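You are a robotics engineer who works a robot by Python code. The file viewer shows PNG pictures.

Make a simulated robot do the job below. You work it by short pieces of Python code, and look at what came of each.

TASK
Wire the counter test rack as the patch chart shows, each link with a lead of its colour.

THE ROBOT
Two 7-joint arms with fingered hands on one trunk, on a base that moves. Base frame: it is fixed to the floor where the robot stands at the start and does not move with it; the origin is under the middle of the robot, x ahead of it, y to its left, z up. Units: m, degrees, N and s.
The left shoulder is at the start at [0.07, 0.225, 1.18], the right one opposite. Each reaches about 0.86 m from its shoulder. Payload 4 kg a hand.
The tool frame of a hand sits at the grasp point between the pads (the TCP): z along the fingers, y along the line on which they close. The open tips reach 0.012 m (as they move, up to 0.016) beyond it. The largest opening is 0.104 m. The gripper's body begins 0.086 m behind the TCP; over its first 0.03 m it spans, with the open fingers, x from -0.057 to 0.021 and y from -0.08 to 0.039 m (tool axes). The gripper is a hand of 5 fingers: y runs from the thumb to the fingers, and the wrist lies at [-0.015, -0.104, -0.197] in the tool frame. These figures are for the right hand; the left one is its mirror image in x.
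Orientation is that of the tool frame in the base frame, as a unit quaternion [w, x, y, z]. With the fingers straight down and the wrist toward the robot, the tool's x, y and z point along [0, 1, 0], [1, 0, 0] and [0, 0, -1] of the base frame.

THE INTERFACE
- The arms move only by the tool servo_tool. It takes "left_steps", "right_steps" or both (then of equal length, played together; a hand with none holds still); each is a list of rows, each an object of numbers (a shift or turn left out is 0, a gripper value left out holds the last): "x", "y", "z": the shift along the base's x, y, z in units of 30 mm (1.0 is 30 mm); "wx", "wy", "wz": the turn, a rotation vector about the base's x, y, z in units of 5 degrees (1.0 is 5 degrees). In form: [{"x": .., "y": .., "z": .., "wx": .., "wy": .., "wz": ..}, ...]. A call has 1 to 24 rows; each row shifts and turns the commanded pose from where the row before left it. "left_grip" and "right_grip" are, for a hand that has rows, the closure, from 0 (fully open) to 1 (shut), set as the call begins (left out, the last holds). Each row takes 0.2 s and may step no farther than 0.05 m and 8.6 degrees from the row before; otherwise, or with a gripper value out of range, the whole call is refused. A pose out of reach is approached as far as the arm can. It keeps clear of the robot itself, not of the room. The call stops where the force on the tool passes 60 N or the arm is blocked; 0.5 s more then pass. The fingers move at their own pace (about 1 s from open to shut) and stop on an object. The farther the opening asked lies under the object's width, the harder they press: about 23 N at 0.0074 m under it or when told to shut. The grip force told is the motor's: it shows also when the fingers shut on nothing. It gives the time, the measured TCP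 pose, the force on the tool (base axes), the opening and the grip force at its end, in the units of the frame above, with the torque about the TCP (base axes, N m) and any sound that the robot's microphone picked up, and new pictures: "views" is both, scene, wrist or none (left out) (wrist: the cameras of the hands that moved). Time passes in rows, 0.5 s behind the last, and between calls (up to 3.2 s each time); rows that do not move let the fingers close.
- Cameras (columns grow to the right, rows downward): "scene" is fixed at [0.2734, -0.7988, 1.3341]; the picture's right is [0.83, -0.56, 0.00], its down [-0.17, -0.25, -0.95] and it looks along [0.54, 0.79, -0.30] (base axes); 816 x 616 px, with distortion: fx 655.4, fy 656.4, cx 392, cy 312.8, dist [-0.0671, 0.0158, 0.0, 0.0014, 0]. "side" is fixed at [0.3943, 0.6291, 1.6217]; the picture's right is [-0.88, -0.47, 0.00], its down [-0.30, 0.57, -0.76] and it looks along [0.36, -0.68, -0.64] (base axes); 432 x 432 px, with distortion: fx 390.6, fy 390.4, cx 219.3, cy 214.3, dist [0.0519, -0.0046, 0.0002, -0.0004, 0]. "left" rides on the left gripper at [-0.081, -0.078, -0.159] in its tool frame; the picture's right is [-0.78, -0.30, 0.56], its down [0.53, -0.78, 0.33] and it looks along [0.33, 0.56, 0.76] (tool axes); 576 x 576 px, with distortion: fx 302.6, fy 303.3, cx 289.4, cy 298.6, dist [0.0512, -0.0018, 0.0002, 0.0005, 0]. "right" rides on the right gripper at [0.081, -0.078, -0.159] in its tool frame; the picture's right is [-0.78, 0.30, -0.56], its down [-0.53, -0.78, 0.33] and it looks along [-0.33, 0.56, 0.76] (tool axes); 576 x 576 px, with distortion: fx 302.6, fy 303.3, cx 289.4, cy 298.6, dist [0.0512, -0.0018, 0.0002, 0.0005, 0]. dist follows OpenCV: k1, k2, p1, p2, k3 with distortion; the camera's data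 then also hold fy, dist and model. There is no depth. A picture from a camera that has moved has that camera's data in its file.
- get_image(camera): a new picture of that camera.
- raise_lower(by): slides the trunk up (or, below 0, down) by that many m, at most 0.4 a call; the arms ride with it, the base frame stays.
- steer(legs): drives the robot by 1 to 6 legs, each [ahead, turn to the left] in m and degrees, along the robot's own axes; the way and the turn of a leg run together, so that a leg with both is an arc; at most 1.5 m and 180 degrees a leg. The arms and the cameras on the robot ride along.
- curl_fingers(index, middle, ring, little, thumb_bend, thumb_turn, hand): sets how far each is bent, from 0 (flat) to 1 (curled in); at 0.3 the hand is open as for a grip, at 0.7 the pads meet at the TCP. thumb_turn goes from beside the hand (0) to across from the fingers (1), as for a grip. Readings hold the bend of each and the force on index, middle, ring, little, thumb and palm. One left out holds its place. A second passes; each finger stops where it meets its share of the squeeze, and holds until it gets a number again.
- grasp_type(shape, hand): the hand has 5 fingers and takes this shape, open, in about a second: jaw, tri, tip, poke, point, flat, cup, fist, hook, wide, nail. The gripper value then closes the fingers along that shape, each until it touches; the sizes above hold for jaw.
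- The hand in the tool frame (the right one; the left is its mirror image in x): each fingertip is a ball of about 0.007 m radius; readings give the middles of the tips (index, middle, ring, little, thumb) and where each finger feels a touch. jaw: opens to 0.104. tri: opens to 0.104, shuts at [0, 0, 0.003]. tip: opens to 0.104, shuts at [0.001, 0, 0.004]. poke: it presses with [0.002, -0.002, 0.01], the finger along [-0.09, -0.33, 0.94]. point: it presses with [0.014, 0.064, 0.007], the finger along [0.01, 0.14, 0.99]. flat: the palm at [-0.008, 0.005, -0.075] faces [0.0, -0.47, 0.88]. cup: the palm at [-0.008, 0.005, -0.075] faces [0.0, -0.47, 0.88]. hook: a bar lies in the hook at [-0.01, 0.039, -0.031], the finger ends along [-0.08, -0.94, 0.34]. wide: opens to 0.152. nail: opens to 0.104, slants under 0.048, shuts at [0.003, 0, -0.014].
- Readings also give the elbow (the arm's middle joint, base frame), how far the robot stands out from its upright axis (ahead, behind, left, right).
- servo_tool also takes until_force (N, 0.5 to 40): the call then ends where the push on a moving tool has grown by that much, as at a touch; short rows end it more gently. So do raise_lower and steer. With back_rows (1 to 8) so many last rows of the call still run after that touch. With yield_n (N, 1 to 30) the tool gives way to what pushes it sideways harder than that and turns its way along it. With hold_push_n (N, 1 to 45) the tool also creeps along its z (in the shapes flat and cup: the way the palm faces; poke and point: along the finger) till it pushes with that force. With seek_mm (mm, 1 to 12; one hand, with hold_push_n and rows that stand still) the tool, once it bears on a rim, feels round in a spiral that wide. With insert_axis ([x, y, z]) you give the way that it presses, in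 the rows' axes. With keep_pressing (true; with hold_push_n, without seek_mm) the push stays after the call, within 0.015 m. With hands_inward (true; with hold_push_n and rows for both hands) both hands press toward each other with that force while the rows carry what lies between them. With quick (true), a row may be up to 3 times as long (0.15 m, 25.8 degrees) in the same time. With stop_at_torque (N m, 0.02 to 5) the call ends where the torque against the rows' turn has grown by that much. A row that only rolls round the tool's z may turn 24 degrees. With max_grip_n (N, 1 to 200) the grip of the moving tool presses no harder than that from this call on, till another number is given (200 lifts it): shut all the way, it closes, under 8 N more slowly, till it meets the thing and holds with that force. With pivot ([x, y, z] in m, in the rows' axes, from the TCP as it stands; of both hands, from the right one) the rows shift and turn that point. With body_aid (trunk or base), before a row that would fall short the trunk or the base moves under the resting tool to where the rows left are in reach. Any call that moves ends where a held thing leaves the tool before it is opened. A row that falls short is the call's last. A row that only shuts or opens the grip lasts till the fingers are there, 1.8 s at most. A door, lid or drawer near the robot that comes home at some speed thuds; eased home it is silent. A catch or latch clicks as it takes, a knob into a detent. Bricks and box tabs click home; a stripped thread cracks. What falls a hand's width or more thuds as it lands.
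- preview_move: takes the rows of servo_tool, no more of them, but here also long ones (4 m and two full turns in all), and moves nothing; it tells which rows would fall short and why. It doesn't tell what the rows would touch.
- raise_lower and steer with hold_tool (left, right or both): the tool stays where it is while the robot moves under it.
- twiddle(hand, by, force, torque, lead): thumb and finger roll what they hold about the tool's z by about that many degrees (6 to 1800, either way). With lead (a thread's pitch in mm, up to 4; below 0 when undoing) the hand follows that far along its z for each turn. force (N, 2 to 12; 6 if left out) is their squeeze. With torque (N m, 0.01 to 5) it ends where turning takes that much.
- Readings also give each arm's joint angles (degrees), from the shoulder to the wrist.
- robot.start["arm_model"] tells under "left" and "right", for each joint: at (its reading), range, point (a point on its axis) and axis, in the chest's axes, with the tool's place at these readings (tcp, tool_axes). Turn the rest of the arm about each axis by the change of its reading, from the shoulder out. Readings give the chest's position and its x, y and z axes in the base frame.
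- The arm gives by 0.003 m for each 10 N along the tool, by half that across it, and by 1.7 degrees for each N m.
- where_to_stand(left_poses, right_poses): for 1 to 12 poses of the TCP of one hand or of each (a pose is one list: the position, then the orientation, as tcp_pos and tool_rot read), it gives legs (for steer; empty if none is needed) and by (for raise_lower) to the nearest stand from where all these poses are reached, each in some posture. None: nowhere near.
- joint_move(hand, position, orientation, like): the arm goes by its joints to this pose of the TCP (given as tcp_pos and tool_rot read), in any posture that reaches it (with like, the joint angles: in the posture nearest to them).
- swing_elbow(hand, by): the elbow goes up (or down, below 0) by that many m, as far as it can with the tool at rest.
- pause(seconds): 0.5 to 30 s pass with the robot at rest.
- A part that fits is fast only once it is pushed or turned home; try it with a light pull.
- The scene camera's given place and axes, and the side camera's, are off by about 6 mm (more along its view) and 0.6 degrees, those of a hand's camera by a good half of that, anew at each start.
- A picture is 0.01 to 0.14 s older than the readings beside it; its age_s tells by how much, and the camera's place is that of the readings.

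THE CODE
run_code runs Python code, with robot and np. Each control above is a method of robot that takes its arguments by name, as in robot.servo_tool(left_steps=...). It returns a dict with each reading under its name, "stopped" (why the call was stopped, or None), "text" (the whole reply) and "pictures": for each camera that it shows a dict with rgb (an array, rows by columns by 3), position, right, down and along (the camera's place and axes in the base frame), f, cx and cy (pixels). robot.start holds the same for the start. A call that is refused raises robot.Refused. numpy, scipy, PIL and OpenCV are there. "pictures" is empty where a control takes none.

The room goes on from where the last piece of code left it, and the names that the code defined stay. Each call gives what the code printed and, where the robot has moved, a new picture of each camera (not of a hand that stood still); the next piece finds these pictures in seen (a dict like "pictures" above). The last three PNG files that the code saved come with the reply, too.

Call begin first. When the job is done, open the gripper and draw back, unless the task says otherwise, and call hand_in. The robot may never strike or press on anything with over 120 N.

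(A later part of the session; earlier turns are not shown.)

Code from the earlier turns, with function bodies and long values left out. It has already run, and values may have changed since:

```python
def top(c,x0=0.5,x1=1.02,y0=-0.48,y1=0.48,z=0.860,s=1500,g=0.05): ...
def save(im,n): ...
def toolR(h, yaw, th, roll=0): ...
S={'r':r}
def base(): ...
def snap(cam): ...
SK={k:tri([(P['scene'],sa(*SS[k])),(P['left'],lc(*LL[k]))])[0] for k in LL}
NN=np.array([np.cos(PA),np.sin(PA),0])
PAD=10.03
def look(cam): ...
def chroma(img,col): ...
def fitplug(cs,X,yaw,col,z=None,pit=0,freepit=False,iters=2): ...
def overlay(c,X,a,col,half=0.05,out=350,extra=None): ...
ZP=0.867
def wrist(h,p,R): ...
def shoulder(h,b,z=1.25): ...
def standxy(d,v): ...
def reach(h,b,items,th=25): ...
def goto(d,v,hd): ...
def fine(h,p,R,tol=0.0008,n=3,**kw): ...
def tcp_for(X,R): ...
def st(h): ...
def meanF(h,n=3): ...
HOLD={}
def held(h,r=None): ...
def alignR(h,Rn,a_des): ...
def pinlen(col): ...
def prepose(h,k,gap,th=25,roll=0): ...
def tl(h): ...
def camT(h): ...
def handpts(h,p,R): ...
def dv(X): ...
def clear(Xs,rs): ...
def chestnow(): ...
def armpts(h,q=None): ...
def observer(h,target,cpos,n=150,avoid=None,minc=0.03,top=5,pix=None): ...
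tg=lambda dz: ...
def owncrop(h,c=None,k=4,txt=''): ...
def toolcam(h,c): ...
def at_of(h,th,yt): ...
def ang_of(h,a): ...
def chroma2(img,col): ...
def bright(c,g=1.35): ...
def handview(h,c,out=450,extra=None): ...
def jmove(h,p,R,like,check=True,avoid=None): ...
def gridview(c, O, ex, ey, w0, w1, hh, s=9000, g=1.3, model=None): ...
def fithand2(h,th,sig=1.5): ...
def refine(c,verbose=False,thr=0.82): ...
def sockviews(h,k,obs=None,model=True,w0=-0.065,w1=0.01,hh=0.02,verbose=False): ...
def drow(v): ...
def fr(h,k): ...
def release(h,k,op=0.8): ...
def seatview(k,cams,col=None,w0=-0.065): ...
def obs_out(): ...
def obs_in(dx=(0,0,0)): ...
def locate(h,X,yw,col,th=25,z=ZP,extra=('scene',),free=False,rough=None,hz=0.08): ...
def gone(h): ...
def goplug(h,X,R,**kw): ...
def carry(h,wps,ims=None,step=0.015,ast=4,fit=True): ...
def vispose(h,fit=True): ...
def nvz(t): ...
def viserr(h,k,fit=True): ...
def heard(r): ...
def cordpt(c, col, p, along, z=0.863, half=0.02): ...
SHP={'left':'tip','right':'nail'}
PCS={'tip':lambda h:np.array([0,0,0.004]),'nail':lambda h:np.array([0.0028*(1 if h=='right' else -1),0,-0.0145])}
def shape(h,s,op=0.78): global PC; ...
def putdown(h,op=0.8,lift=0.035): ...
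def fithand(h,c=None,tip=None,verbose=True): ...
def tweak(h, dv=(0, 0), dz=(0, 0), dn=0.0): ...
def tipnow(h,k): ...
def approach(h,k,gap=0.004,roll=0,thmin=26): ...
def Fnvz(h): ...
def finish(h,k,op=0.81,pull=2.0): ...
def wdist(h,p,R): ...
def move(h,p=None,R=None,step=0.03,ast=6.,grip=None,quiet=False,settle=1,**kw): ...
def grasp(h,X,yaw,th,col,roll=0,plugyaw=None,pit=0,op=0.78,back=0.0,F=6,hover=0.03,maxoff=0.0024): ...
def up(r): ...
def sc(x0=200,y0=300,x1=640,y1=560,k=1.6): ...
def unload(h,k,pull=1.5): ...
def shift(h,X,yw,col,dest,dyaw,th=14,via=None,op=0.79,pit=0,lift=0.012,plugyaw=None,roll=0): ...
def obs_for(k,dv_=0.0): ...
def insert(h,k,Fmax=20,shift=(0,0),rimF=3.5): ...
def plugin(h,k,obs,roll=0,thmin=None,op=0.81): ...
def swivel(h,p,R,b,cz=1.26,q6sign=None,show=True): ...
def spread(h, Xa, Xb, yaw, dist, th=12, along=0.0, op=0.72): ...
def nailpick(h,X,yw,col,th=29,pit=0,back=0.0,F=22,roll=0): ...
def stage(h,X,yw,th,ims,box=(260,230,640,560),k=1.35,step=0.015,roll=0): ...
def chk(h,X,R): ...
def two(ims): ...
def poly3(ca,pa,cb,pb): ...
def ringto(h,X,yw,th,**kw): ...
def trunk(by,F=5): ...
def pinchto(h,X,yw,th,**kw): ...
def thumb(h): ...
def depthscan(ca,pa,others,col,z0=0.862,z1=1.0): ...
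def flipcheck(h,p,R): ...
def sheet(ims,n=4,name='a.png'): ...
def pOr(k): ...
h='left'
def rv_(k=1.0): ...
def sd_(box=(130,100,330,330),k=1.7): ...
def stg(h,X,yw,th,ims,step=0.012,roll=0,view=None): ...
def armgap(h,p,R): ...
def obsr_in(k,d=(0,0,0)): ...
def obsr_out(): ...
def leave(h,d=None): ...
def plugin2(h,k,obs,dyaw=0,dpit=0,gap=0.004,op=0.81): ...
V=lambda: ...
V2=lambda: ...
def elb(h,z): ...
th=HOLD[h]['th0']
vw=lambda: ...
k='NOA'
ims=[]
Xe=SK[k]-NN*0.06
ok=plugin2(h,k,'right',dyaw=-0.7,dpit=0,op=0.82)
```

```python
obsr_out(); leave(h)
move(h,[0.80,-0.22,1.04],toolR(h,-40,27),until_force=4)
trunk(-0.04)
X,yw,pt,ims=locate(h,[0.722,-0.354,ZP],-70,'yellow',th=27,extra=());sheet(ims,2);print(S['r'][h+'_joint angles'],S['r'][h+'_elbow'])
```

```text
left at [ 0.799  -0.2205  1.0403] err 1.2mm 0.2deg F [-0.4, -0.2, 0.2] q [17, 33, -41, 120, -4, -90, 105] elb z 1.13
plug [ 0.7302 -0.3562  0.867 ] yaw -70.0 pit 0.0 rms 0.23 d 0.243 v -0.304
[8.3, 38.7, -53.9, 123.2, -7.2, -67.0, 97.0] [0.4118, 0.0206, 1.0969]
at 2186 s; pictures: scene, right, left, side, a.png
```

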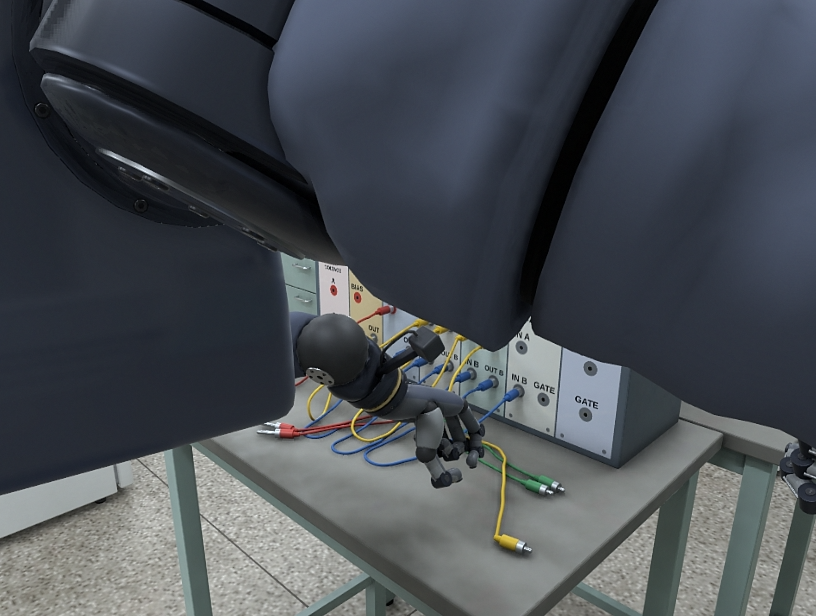

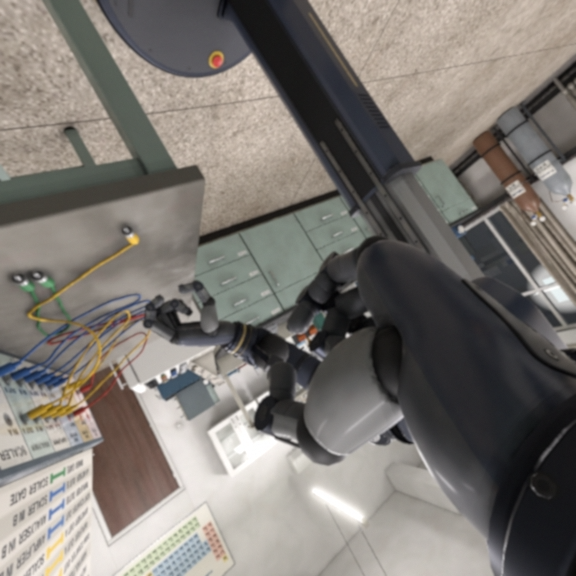

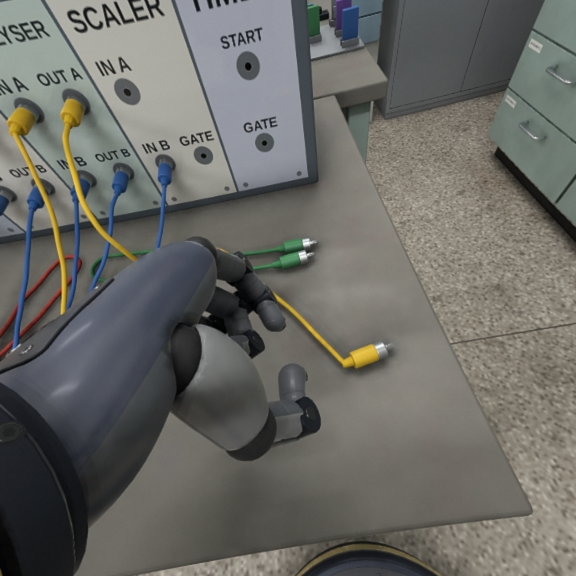

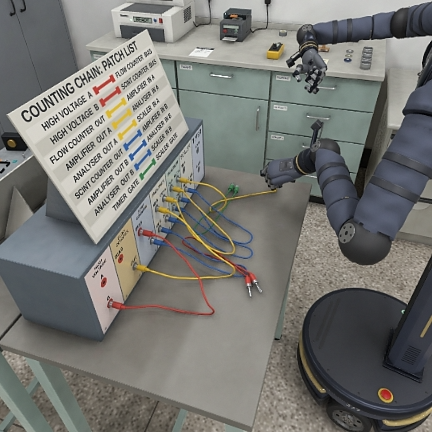

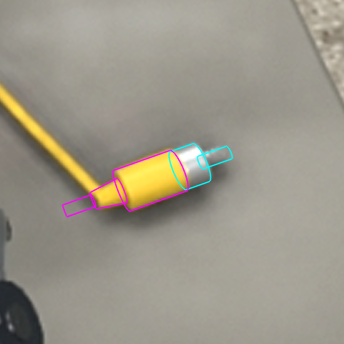

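```python
elb(h,1.15)
ok=nailpick(h,X,yw,'yellow',th=27);print(ok)
if ok: sheet([owncrop(h,snap(h))],1)
```

```text
elbow [0.4792, 0.046, 1.1473] [28, 46, -77, 123, -6, -69, 116]
pinch-aim mm [-1.2  0.4  0.9]
t 2194.7 gap 23.6 gF 0.1 ff [0.1, 0.0, 0.0, 0.0, 3.9] F [-0.22, -1.36, 4.29] tips [-3.5, 19.1, -14.2] [-2.6, -19.0, -14.6] touch ['--', [1.0, -20.8, -7.3]]
t 2196.0 gap 9.3 gF 5.9 ff [7.1, 0.0, 0.1, 0.1, 6.3] F [-0.36, -0.08, 3.62] tips [-3.7, 10.2, -14.2] [-2.5, -14.3, -14.6] touch [[-1.8, 8.4, -12.1], [-1.5, -9.6, -13.9]]
th 27.2 off 0.1
   at [ 0.729 -0.355  0.882] F [0.3 0.2 0.3] gF 2.8 gap 0.008 q [28, 33, -79, 105, -10, -63, 117]
t 2198.1 gap 7.2 gF 10.1 ff [9.7, 0.0, 0.1, 0.0, 9.5] F [-0.13, 0.14, -0.11] tips [-2.9, 10.1, -13.4] [-1.5, -12.9, -15.0] touch [[-2.7, 5.1, -12.5], [-2.2, -7.7, -13.5]]
True
at 2198 s; pictures: scene, left, side, a.png
```

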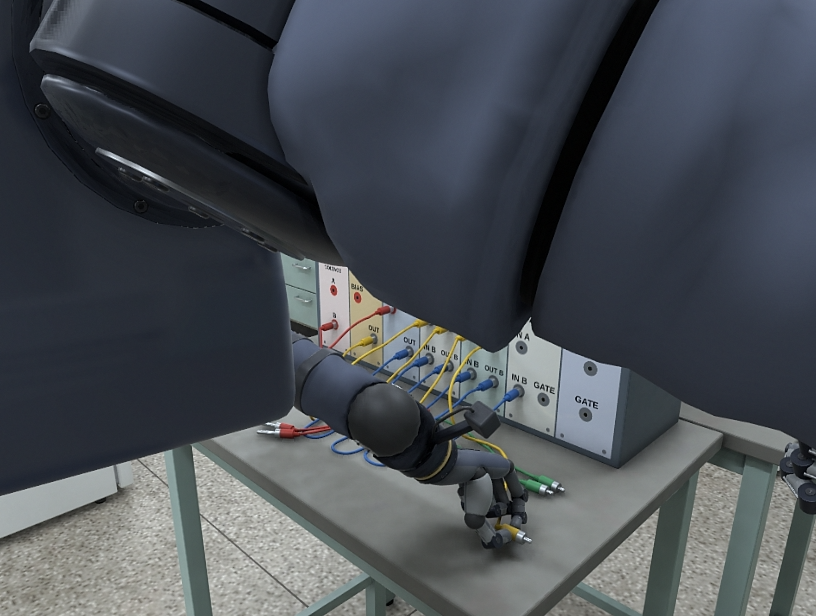

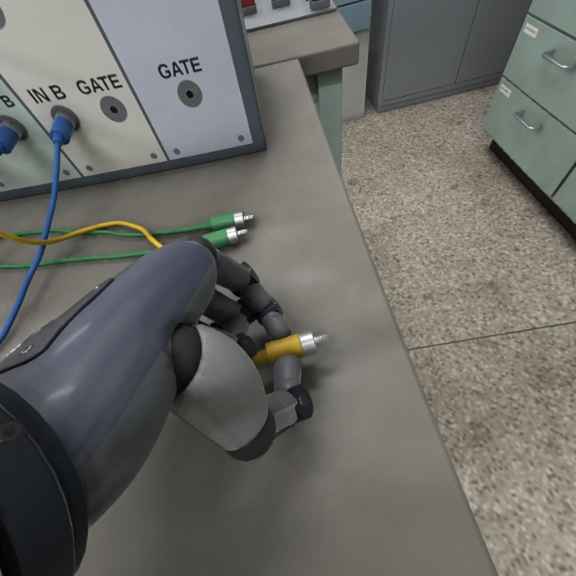

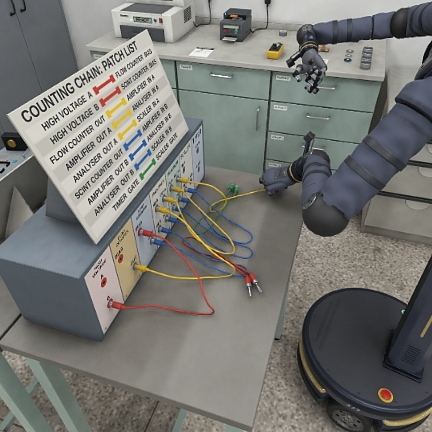

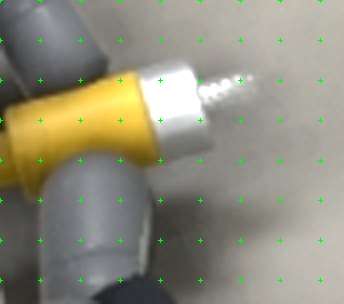

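```python
k='CIA';ims=[];th=HOLD[h]['th0'];Xe=SK[k]-NN*0.06
trunk(0.04)
ok=stg(h,[0.655,-0.345,0.93],-80,th,ims,view=vw) and stg(h,[0.70,-0.27,0.97],-65,th,ims,view=vw) and stg(h,[0.79,-0.21,1.01],-35,th,ims,view=vw) and stg(h,[0.85,-0.18,1.005],-8,th,ims,view=vw) and stg(h,Xe,PAD,th,ims,view=vw)
sheet(ims,3,'b.png')
if ok and obsr_in(k): sheet(sockviews(h,k,'right',w0=-0.09),1)
```

```text
clr 0.042 wd 0.37   at [ 0.654 -0.343  0.933] F [ 0.5  0.5 -0.6] gF 10.1 gap 0.0072 q [24, 41, -84, 117, -16, -60, 115]
clr 0.082 wd 0.35   at [ 0.698 -0.273  0.969] F [0.4 0.6 0. ] gF 10.1 gap 0.006 q [25, 49, -77, 122, -9, -67, 121]
clr 0.122 wd 0.38   at [ 0.793 -0.212  1.008] F [-0.5  0.7  0.5] gF 10.0 gap 0.0061 q [30, 42, -65, 114, 0, -87, 129]
clr 0.072 wd 0.46   at [ 0.849 -0.177  1.004] F [-1.1 -0.5  0. ] gF 9.6 gap 0.0068 q [34, 29, -58, 97, 0, -101, 139]
clr 0.045 wd 0.52   at [ 0.882 -0.163  0.995] F [0.5 0.  1.1] gF 10.3 gap 0.0068 q [39, 20, -54, 79, -1, -106, 146]
(True, 0.105, 0.111, [54, 15, -74, 45, 127, -81, 135])
model tip n,v,z mm [-30.6  -2.3   2.5] yaw -0.2 pitch -0.2
at 2218 s; pictures: scene, right, left, side, b.png, a.png
```

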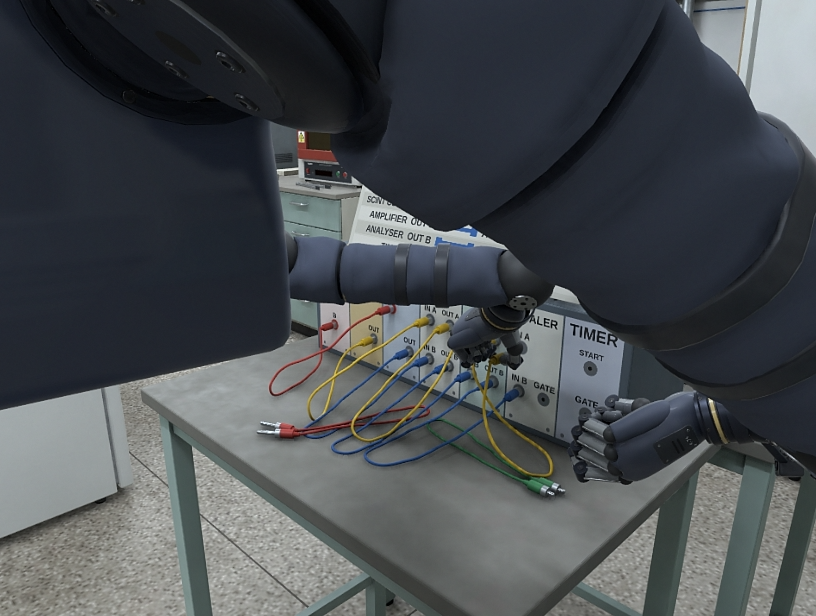

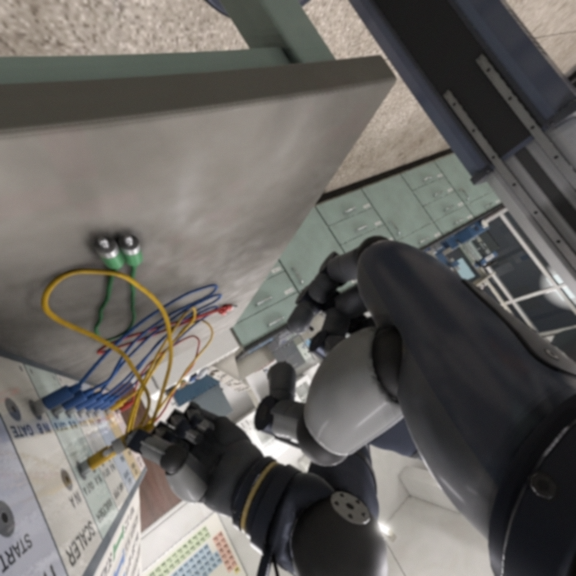

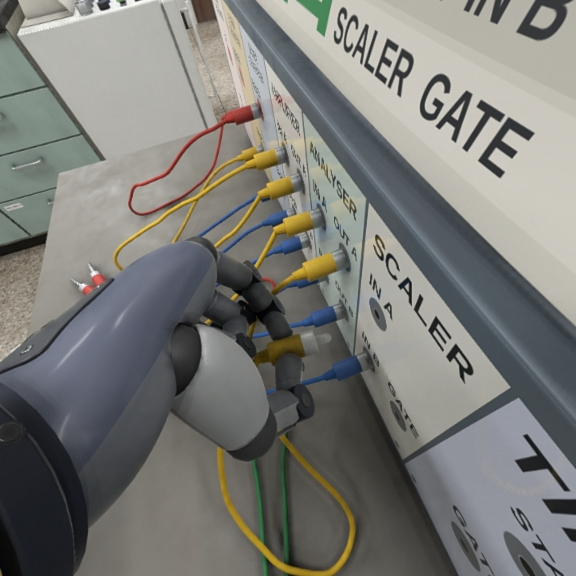

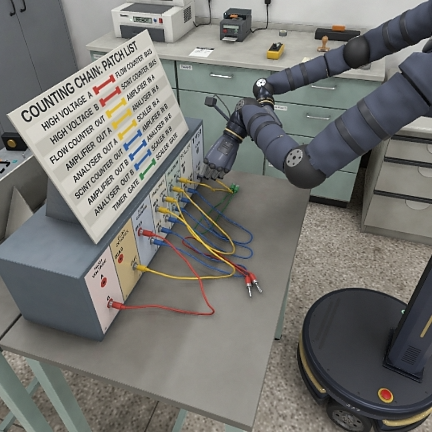

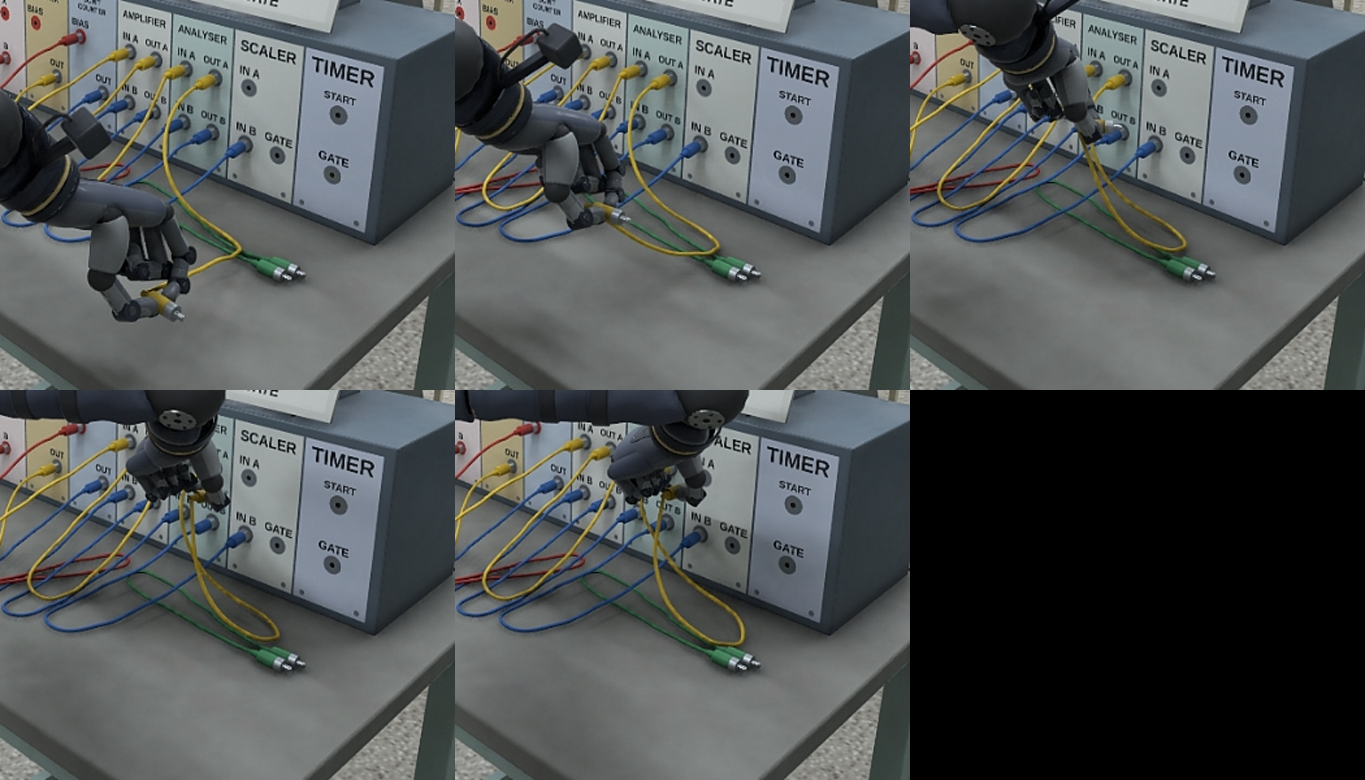

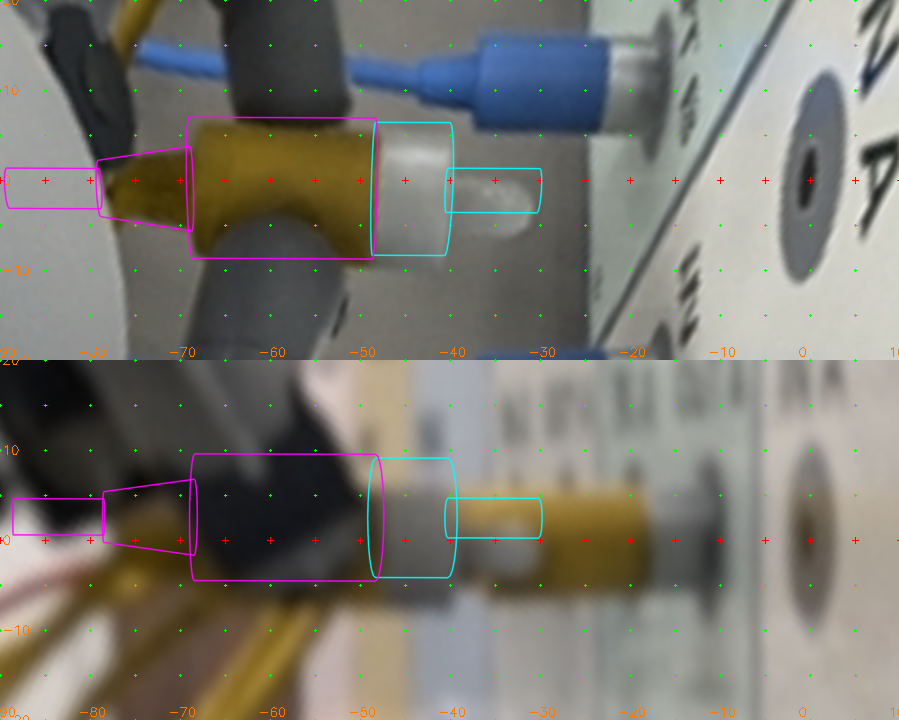

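```python
tweak(h,dv=(-2.2,-0.1),dz=(-1.5,-0.5),dn=-0.4)
pp,Rp=prepose(h,k,0.018,HOLD[h]['th0'],0);move(h,pp,Rp,step=0.006,ast=2,until_force=3,settle=2)
sheet(sockviews(h,k,'right',w0=-0.08),1)
```

```text
now th 28.5 yt -2.2 off 0.9 y -1.4
left at [ 0.8981 -0.1583  0.9823] err 1.2mm 0.4deg F [-0.5, 0.4, 0.6] q [40, 18, -54, 76, -2, -105, 148] elb z 1.17
model tip n,v,z mm [-19.2  -0.1   0.4] yaw 0.2 pitch 0.2
at 2219 s; pictures: scene, left, side, a.png
```

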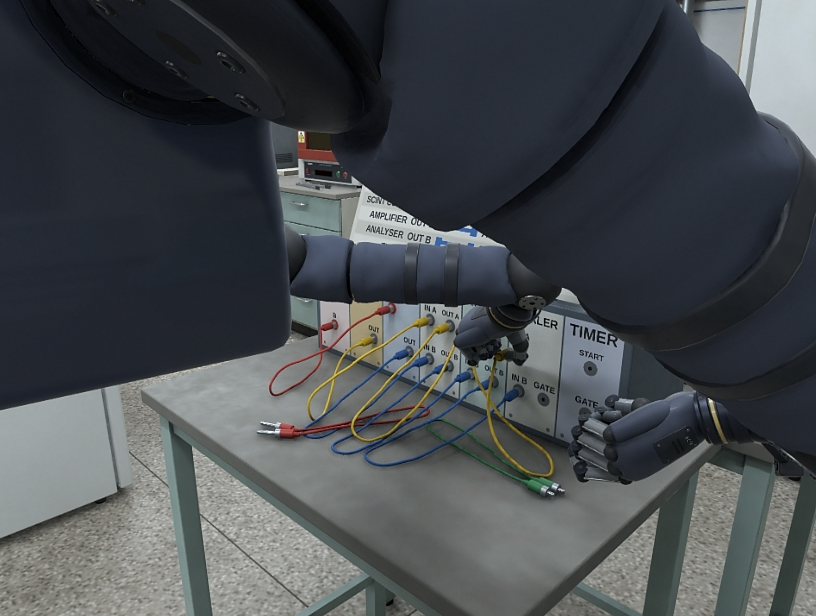

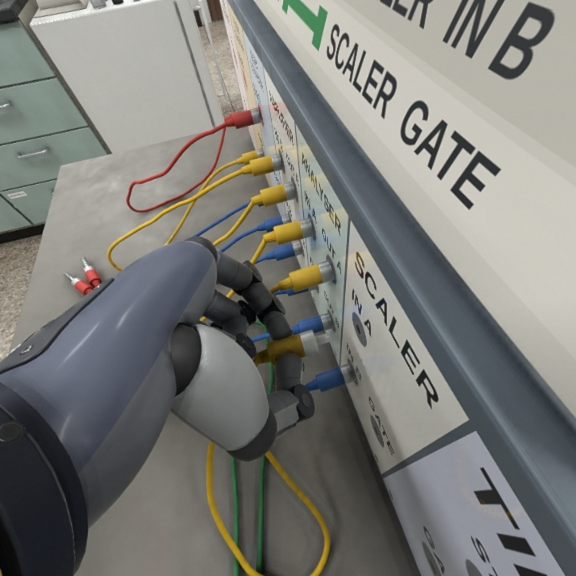

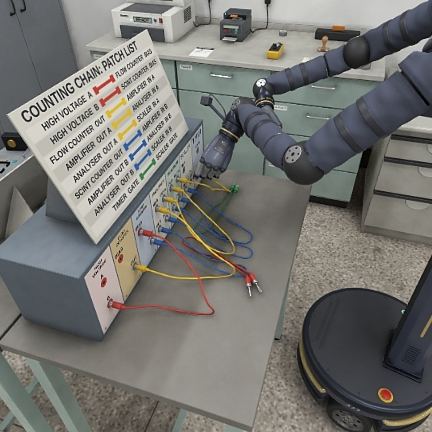

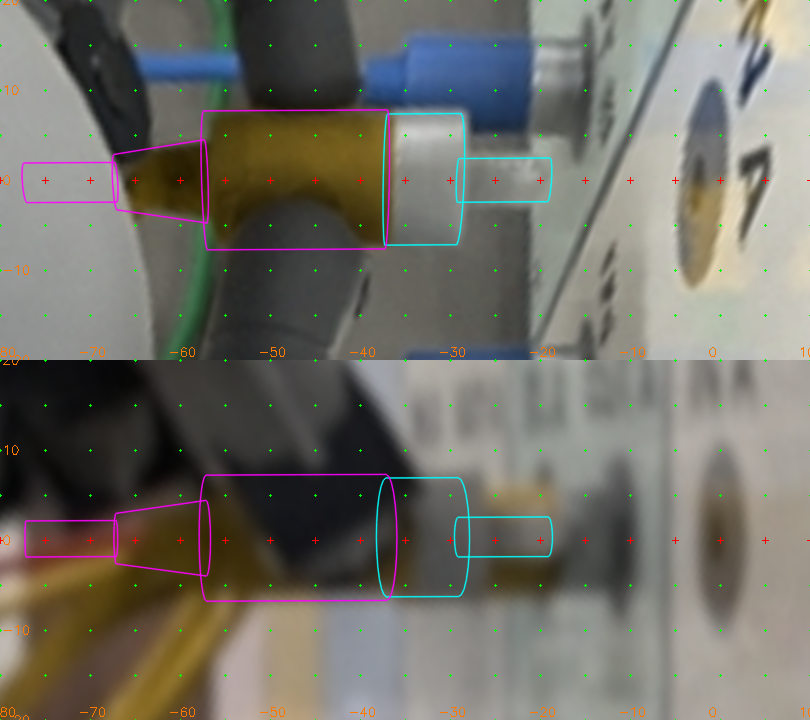

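```python
ok=plugin2(h,k,'right',dyaw=-0.7,dpit=0,op=0.82);print(ok)
```

```text
seated clearances [2, 1, 22, 41, 66, 65, 29, 77, 20, 30, 48, 97, 37]
model tip n,v,z mm [-4.6  0.3 -0.4] yaw -0.7 pitch -0.1
   >> heard: snap
-4.6(0.3,-0.4)/0.3 -2.5(-1.4,1.1)/0.0 -1.1(0.3,1.8)/-0.0 0.4(0.3,0.2)/1.5 0.5(-1.1,0.8)/2.0 1.7(-1.3,1.9)/3.8 2.5(-0.3,-0.2)/5.0 2.6(-0.5,-0.6)/5.4 4.1(-0.6,0.5)/6.6 5.0(-0.5,0.1)/9.3 [8.8/9.0] [10.1/8.9] [10.4/10.5]
snap True F [-10.5  -1.5  -0.6]
tip n,v,z [ 7.8 -1.7  0.8] F n,v,z [ 2.7 -1.4  0.8] gF 23.4 gap 0.0058
t 2240.2 gap 18.9 gF 0.1 ff [0.7, 0.0, 0.0, 0.0, 0.0] F [0.53, 0.28, 0.29] tips [-3.3, 16.6, -14.0] [-2.9, -17.9, -14.8] touch [[2.3, 39.3, -21.7], '--']
True
at 2243 s; pictures: scene, left, side, a.png
```

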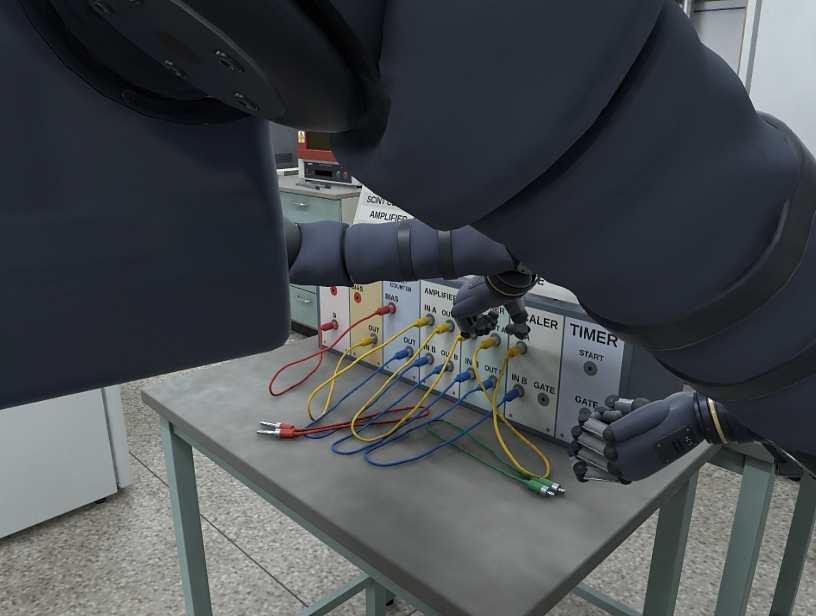

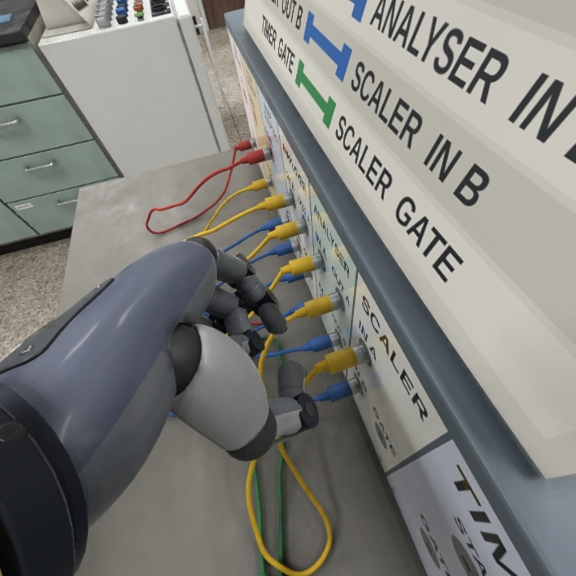

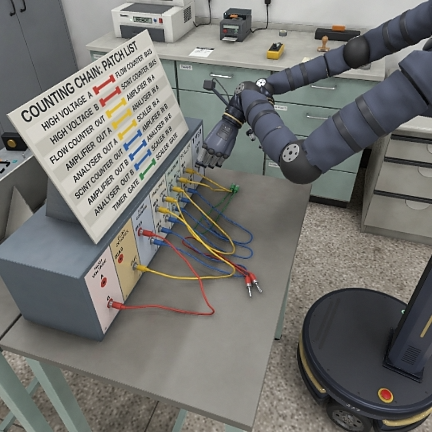

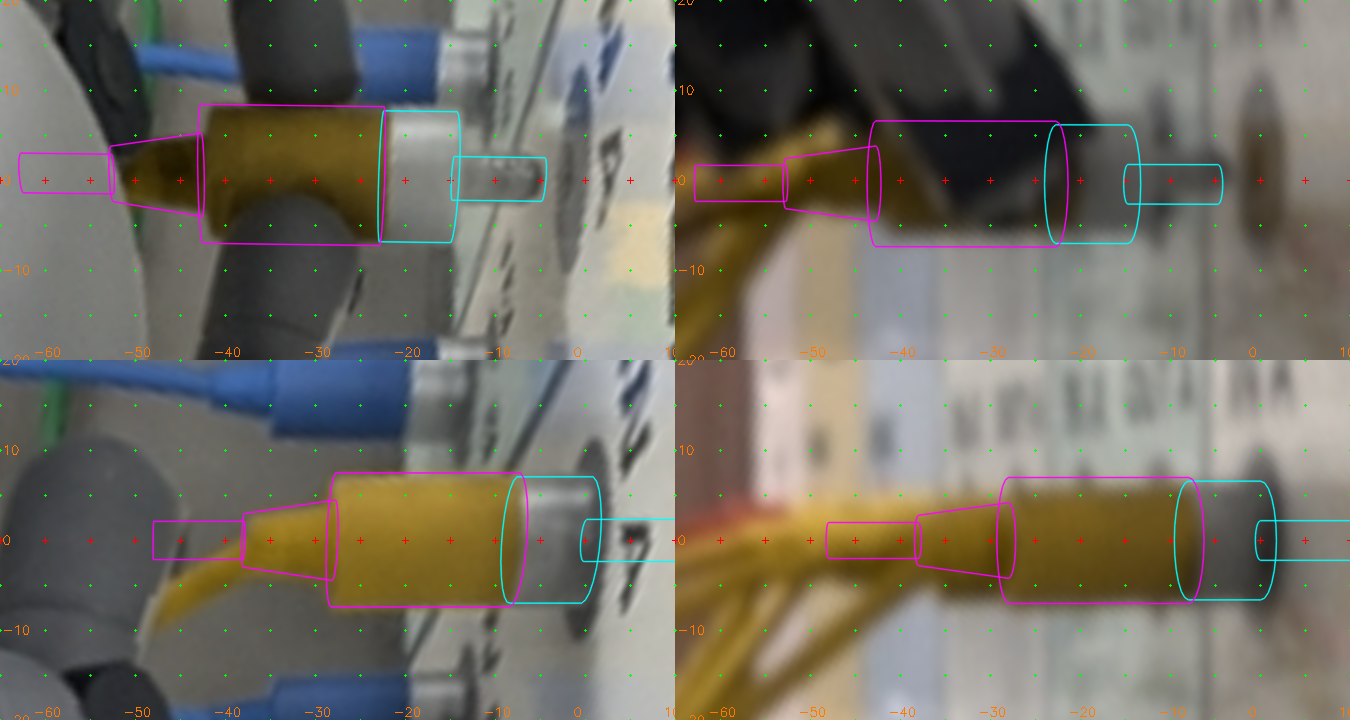

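```python
cR=look('right');cS=look('scene')
obsr_out(); leave(h)
move(h,[0.80,-0.20,1.03],toolR(h,-45,27),until_force=4)
move(h,[0.78,-0.24,0.99],toolR(h,-40,27),until_force=4)
c=refine(look(h),True);save(top(c,0.65,1.02,-0.42,0.0,s=2000),'a.png')
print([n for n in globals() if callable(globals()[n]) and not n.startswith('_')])
```

```text
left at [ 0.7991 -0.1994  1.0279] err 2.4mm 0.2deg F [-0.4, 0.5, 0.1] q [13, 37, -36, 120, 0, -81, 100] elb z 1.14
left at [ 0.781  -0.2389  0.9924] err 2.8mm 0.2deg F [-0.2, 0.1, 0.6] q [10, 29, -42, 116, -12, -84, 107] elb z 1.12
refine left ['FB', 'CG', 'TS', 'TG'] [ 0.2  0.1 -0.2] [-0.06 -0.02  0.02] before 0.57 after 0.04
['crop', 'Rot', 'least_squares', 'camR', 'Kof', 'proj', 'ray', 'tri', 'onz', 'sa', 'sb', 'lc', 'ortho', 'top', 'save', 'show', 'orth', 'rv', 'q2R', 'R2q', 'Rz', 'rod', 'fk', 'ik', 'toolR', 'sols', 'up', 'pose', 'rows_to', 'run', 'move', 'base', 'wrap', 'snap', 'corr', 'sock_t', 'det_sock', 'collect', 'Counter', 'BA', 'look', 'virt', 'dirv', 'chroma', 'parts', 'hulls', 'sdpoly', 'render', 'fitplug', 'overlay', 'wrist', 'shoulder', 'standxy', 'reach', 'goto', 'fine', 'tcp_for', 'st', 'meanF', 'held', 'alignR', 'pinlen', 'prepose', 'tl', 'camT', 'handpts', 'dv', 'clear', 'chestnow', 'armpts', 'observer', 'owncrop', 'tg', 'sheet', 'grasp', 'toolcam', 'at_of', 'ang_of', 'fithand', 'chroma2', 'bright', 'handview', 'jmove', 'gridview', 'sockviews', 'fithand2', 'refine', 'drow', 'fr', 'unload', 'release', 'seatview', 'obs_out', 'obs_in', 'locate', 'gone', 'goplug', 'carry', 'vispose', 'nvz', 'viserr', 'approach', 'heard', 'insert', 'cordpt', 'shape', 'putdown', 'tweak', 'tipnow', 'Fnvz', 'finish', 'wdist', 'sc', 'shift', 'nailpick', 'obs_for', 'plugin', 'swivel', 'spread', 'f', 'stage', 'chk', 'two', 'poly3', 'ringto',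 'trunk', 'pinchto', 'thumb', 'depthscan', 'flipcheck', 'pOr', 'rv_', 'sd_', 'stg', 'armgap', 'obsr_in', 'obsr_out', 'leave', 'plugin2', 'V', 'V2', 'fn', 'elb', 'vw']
at 2255 s; pictures: scene, right, left, side, a.png
```

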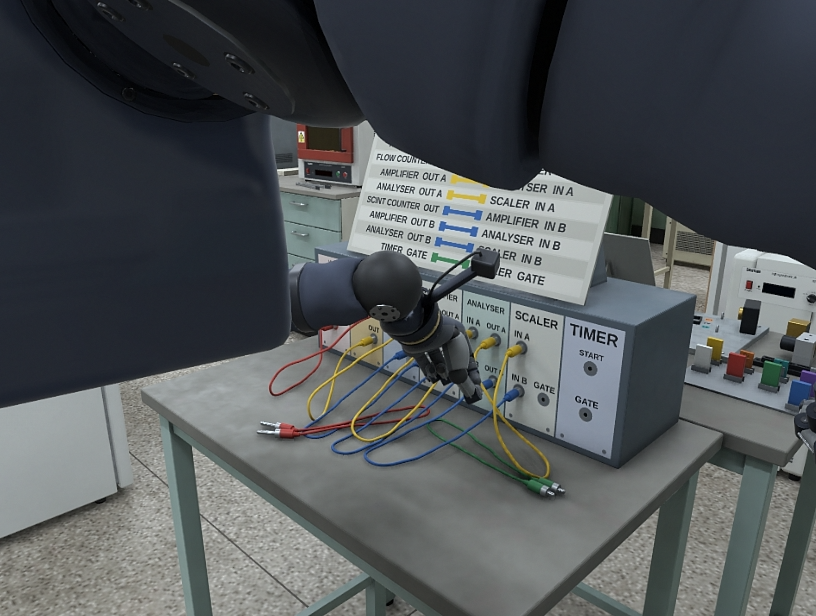

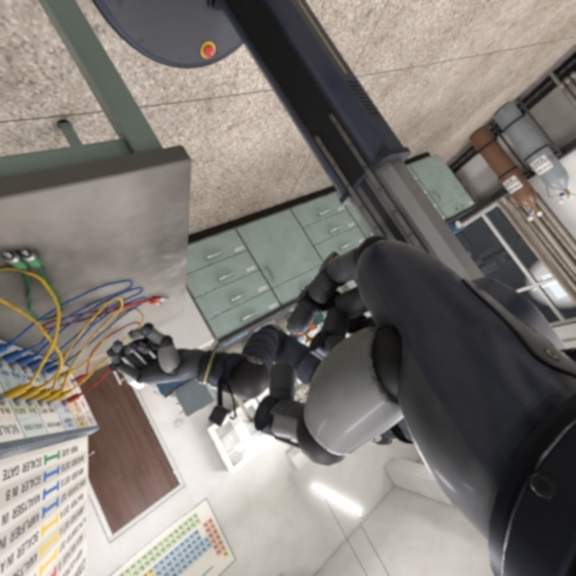

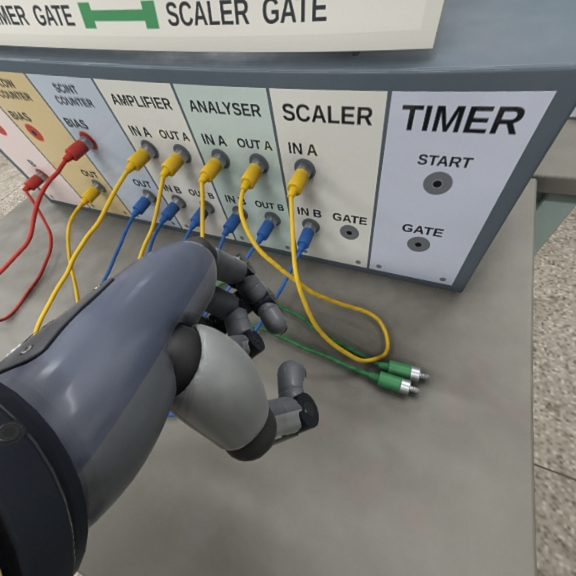

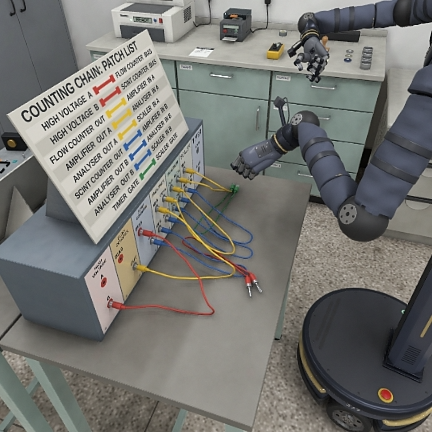

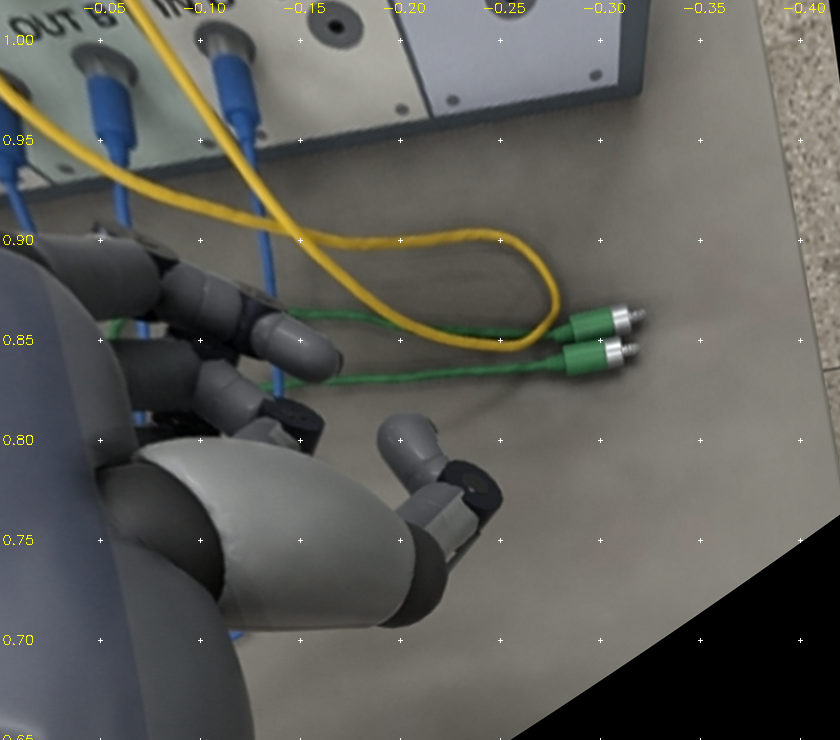

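```python
from scipy.ndimage import gaussian_filter,map_coordinates
M=gaussian_filter(chroma(c['rgb'],'yellow').astype(np.float32),0.8)
def snapto(uv,M=M,r=4):
    u,v=map(int,uv);w=M[v-r:v+r+1,u-r:u+r+1];yy,xx=np.mgrid[-r:r+1,-r:r+1];w=w**3*np.exp(-(xx**2+yy**2)/18.);return np.array([u+(w*xx).sum()/w.sum(),v+(w*yy).sum()/w.sum()])
pa=[(291,220),(293,255),(301,298),(315,328),(335,348),(355,358),(372,360),(386,350),(386,332),(376,317),(355,309),(330,300),(310,291),(275,264),(252,240),(242,210)]
P3=depthscan(c,[snapto(p) for p in pa],[cR,cS,look('right')],'yellow',z1=1.01)
```

```text
[292. 220.] [ 0.891 -0.167  0.981] score 1.40
[293. 255.] [ 0.869 -0.179  0.963] score 1.99
[302. 298.] [ 0.847 -0.199  0.937] score 1.90
[316. 327.] [ 0.835 -0.218  0.916] score 2.20
[336. 347.] [ 0.834 -0.239  0.898] score 2.23
[355. 357.] [ 0.838 -0.257  0.884] score 2.13
[372. 359.] [ 0.849 -0.27   0.871] score 1.93
[386. 350.] [ 0.845 -0.281  0.914] score 1.51
[385. 332.] [ 0.887 -0.269  0.864] score 1.58
[376. 318.] [ 0.894 -0.255  0.872] score 1.62
[355. 308.] [ 0.886 -0.234  0.888] score 2.01
[330. 300.] [ 0.873 -0.213  0.907] score 2.03
[310. 291.] [ 0.865 -0.195  0.921] score 1.70
[275. 264.] [ 0.859 -0.164  0.953] score 2.07
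[252. 240.] [ 0.861 -0.141  0.973] score 1.90
[241. 210.] [ 0.876 -0.123  0.988] score 2.09
at 2255 s; pictures: none, as the robot has not moved
```

```python
PCS['point']=lambda h:np.array([0.014 if h=='right' else -0.014,0.064,0.0])
move(h,[0.78,-0.24,1.0],toolR(h,-75,5))
up(robot.grasp_type(shape='point',hand=h));SHP[h]='point';print(S['r'][h+'_fingertips'])
FT=np.array(S['r'][h+'_fingertips'][0])
def fto(X,yaw,th,**kw):
    R=toolR(h,yaw,th);p=np.array(X)-R@FT;A,rr=handpts(h,p,R);cl=clear(A,rr)[2:].min();print('clr %.3f'%cl,end=' ')
    assert cl>0.008
    return move(h,p,R,**kw)
fto([0.862,-0.245,0.945],-75,0,until_force=4)
```

```text
left at [ 0.7815 -0.2401  0.9979] err 2.6mm 0.1deg F [0.2, 0.5, 0.6] q [24, 37, -50, 115, 9, -83, 72] elb z 1.16
[[-0.0142, 0.0646, -0.0007], [0.0097, -0.0072, -0.0548], [0.0247, -0.0107, -0.057], [0.0383, -0.0109, -0.0621], [-0.0181, 0.0333, -0.0276]]
clr 0.110 left at [ 0.7943 -0.2518  0.9461] err 4.5mm 0.3deg F [0.3, 0.1, 0.0] q [26, 31, -55, 104, 4, -80, 72] elb z 1.14
at 2261 s; pictures: scene, left, side
```

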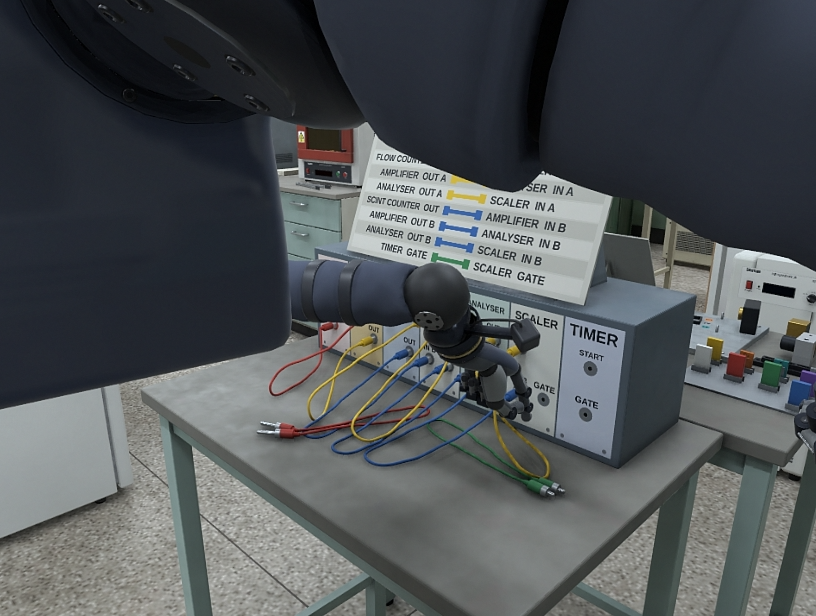

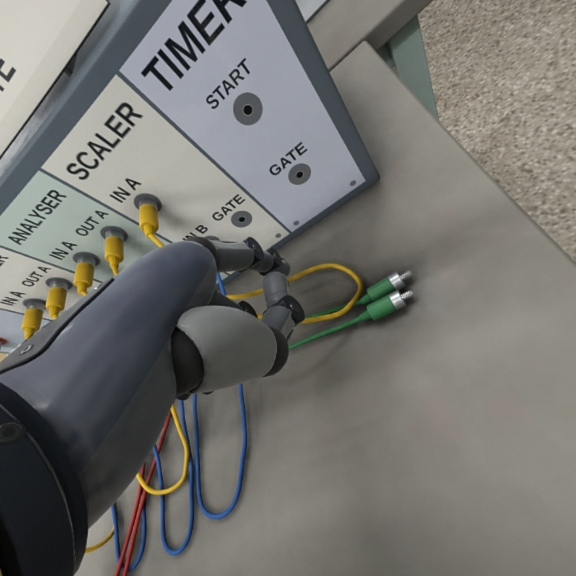

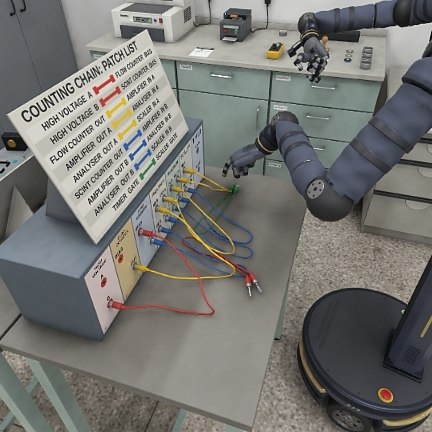

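```python
ims=[]
r=fto([0.862,-0.247,0.877],-75,0,until_force=2.5,step=0.01);ims.append(vw())
for Xf in ([0.825,-0.24,0.879],[0.785,-0.215,0.883]):
    if r['stopped']: break
    r=fto(Xf,-75,0,until_force=2.5,step=0.01);ims.append(vw())
print(r['stopped']);sheet(ims,3)
```

```text
clr 0.042 left at [ 0.7957 -0.2463  0.8728] err 5.1mm 0.2deg F [-0.2, 0.0, 0.1] q [23, 28, -58, 91, -1, -69, 75] elb z 1.13
clr 0.044 left at [ 0.7601 -0.2427  0.8788] err 1.3mm 0.1deg F [0.4, -0.6, -0.1] q [19, 31, -57, 99, -4, -72, 76] elb z 1.13
clr 0.048 left at [ 0.7191 -0.216   0.8822] err 2.0mm 0.1deg F [-0.2, 0.3, -0.3] q [13, 38, -58, 107, -6, -72, 80] elb z 1.14
None
at 2268 s; pictures: scene, left, side, a.png
```

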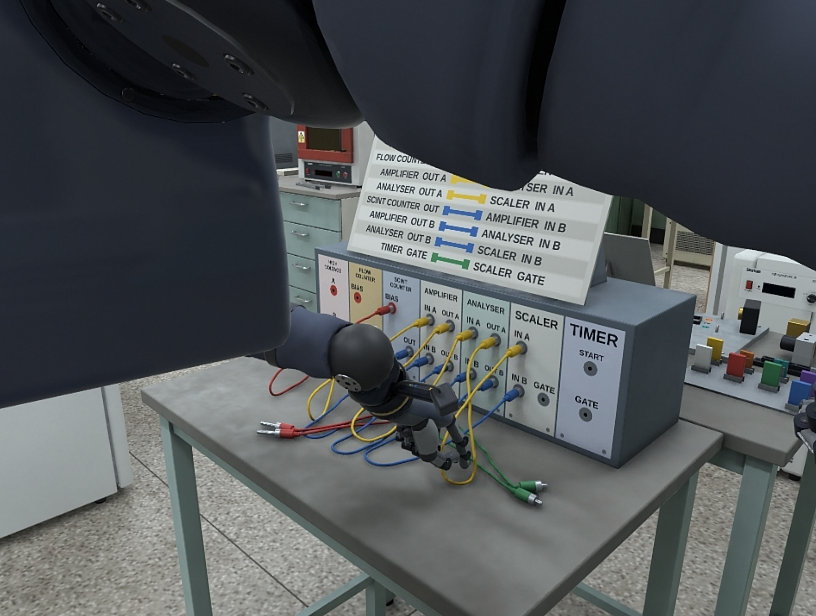

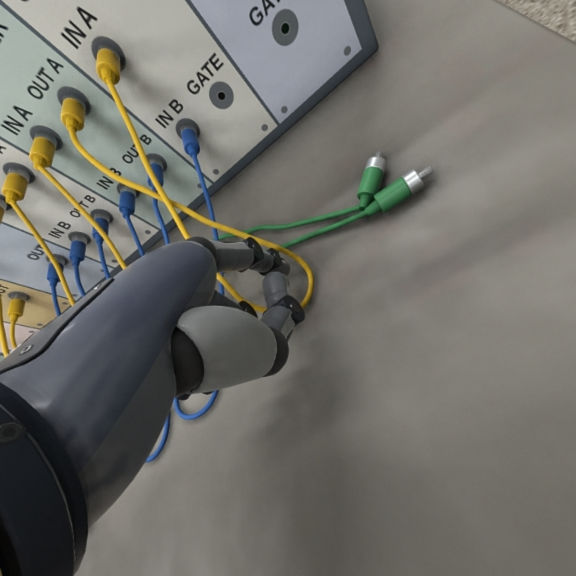

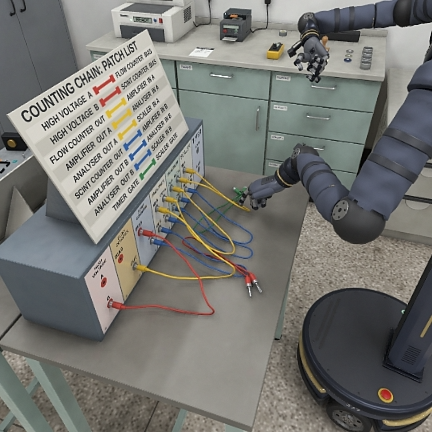

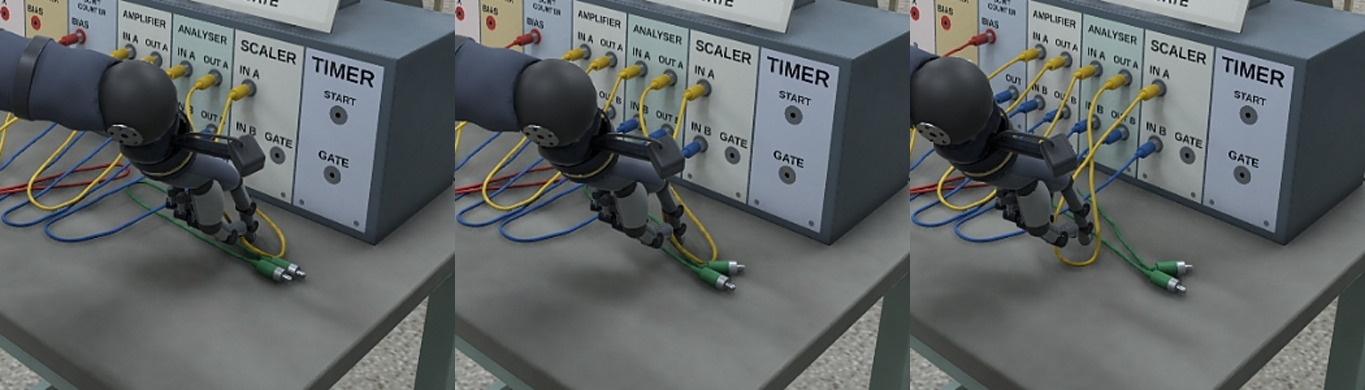

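```python
ims=[]
for Xf in ([0.765,-0.175,0.889],[0.762,-0.135,0.892],[0.76,-0.11,0.89]):
    if r['stopped']: break
    r=fto(Xf,-75,0,until_force=2.5,step=0.01);ims.append(vw())
print(r['stopped']);sheet(ims,3)
```

```text
clr 0.054 left at [ 0.699  -0.1805  0.888 ] err 2.5mm 0.4deg F [0.5, -0.5, 0.8] q [10, 46, -56, 112, -4, -69, 82] elb z 1.16
clr 0.057 left at [ 0.695  -0.1379  0.8941] err 3.0mm 0.3deg F [0.0, -0.1, -0.8] q [8, 52, -54, 113, -2, -65, 82] elb z 1.19
clr 0.055 left at [ 0.6944 -0.1137  0.8872] err 2.3mm 0.6deg F [-0.8, 0.0, 0.3] q [7, 55, -53, 112, 0, -61, 83] elb z 1.20
None
at 2274 s; pictures: scene, left, side, a.png
```

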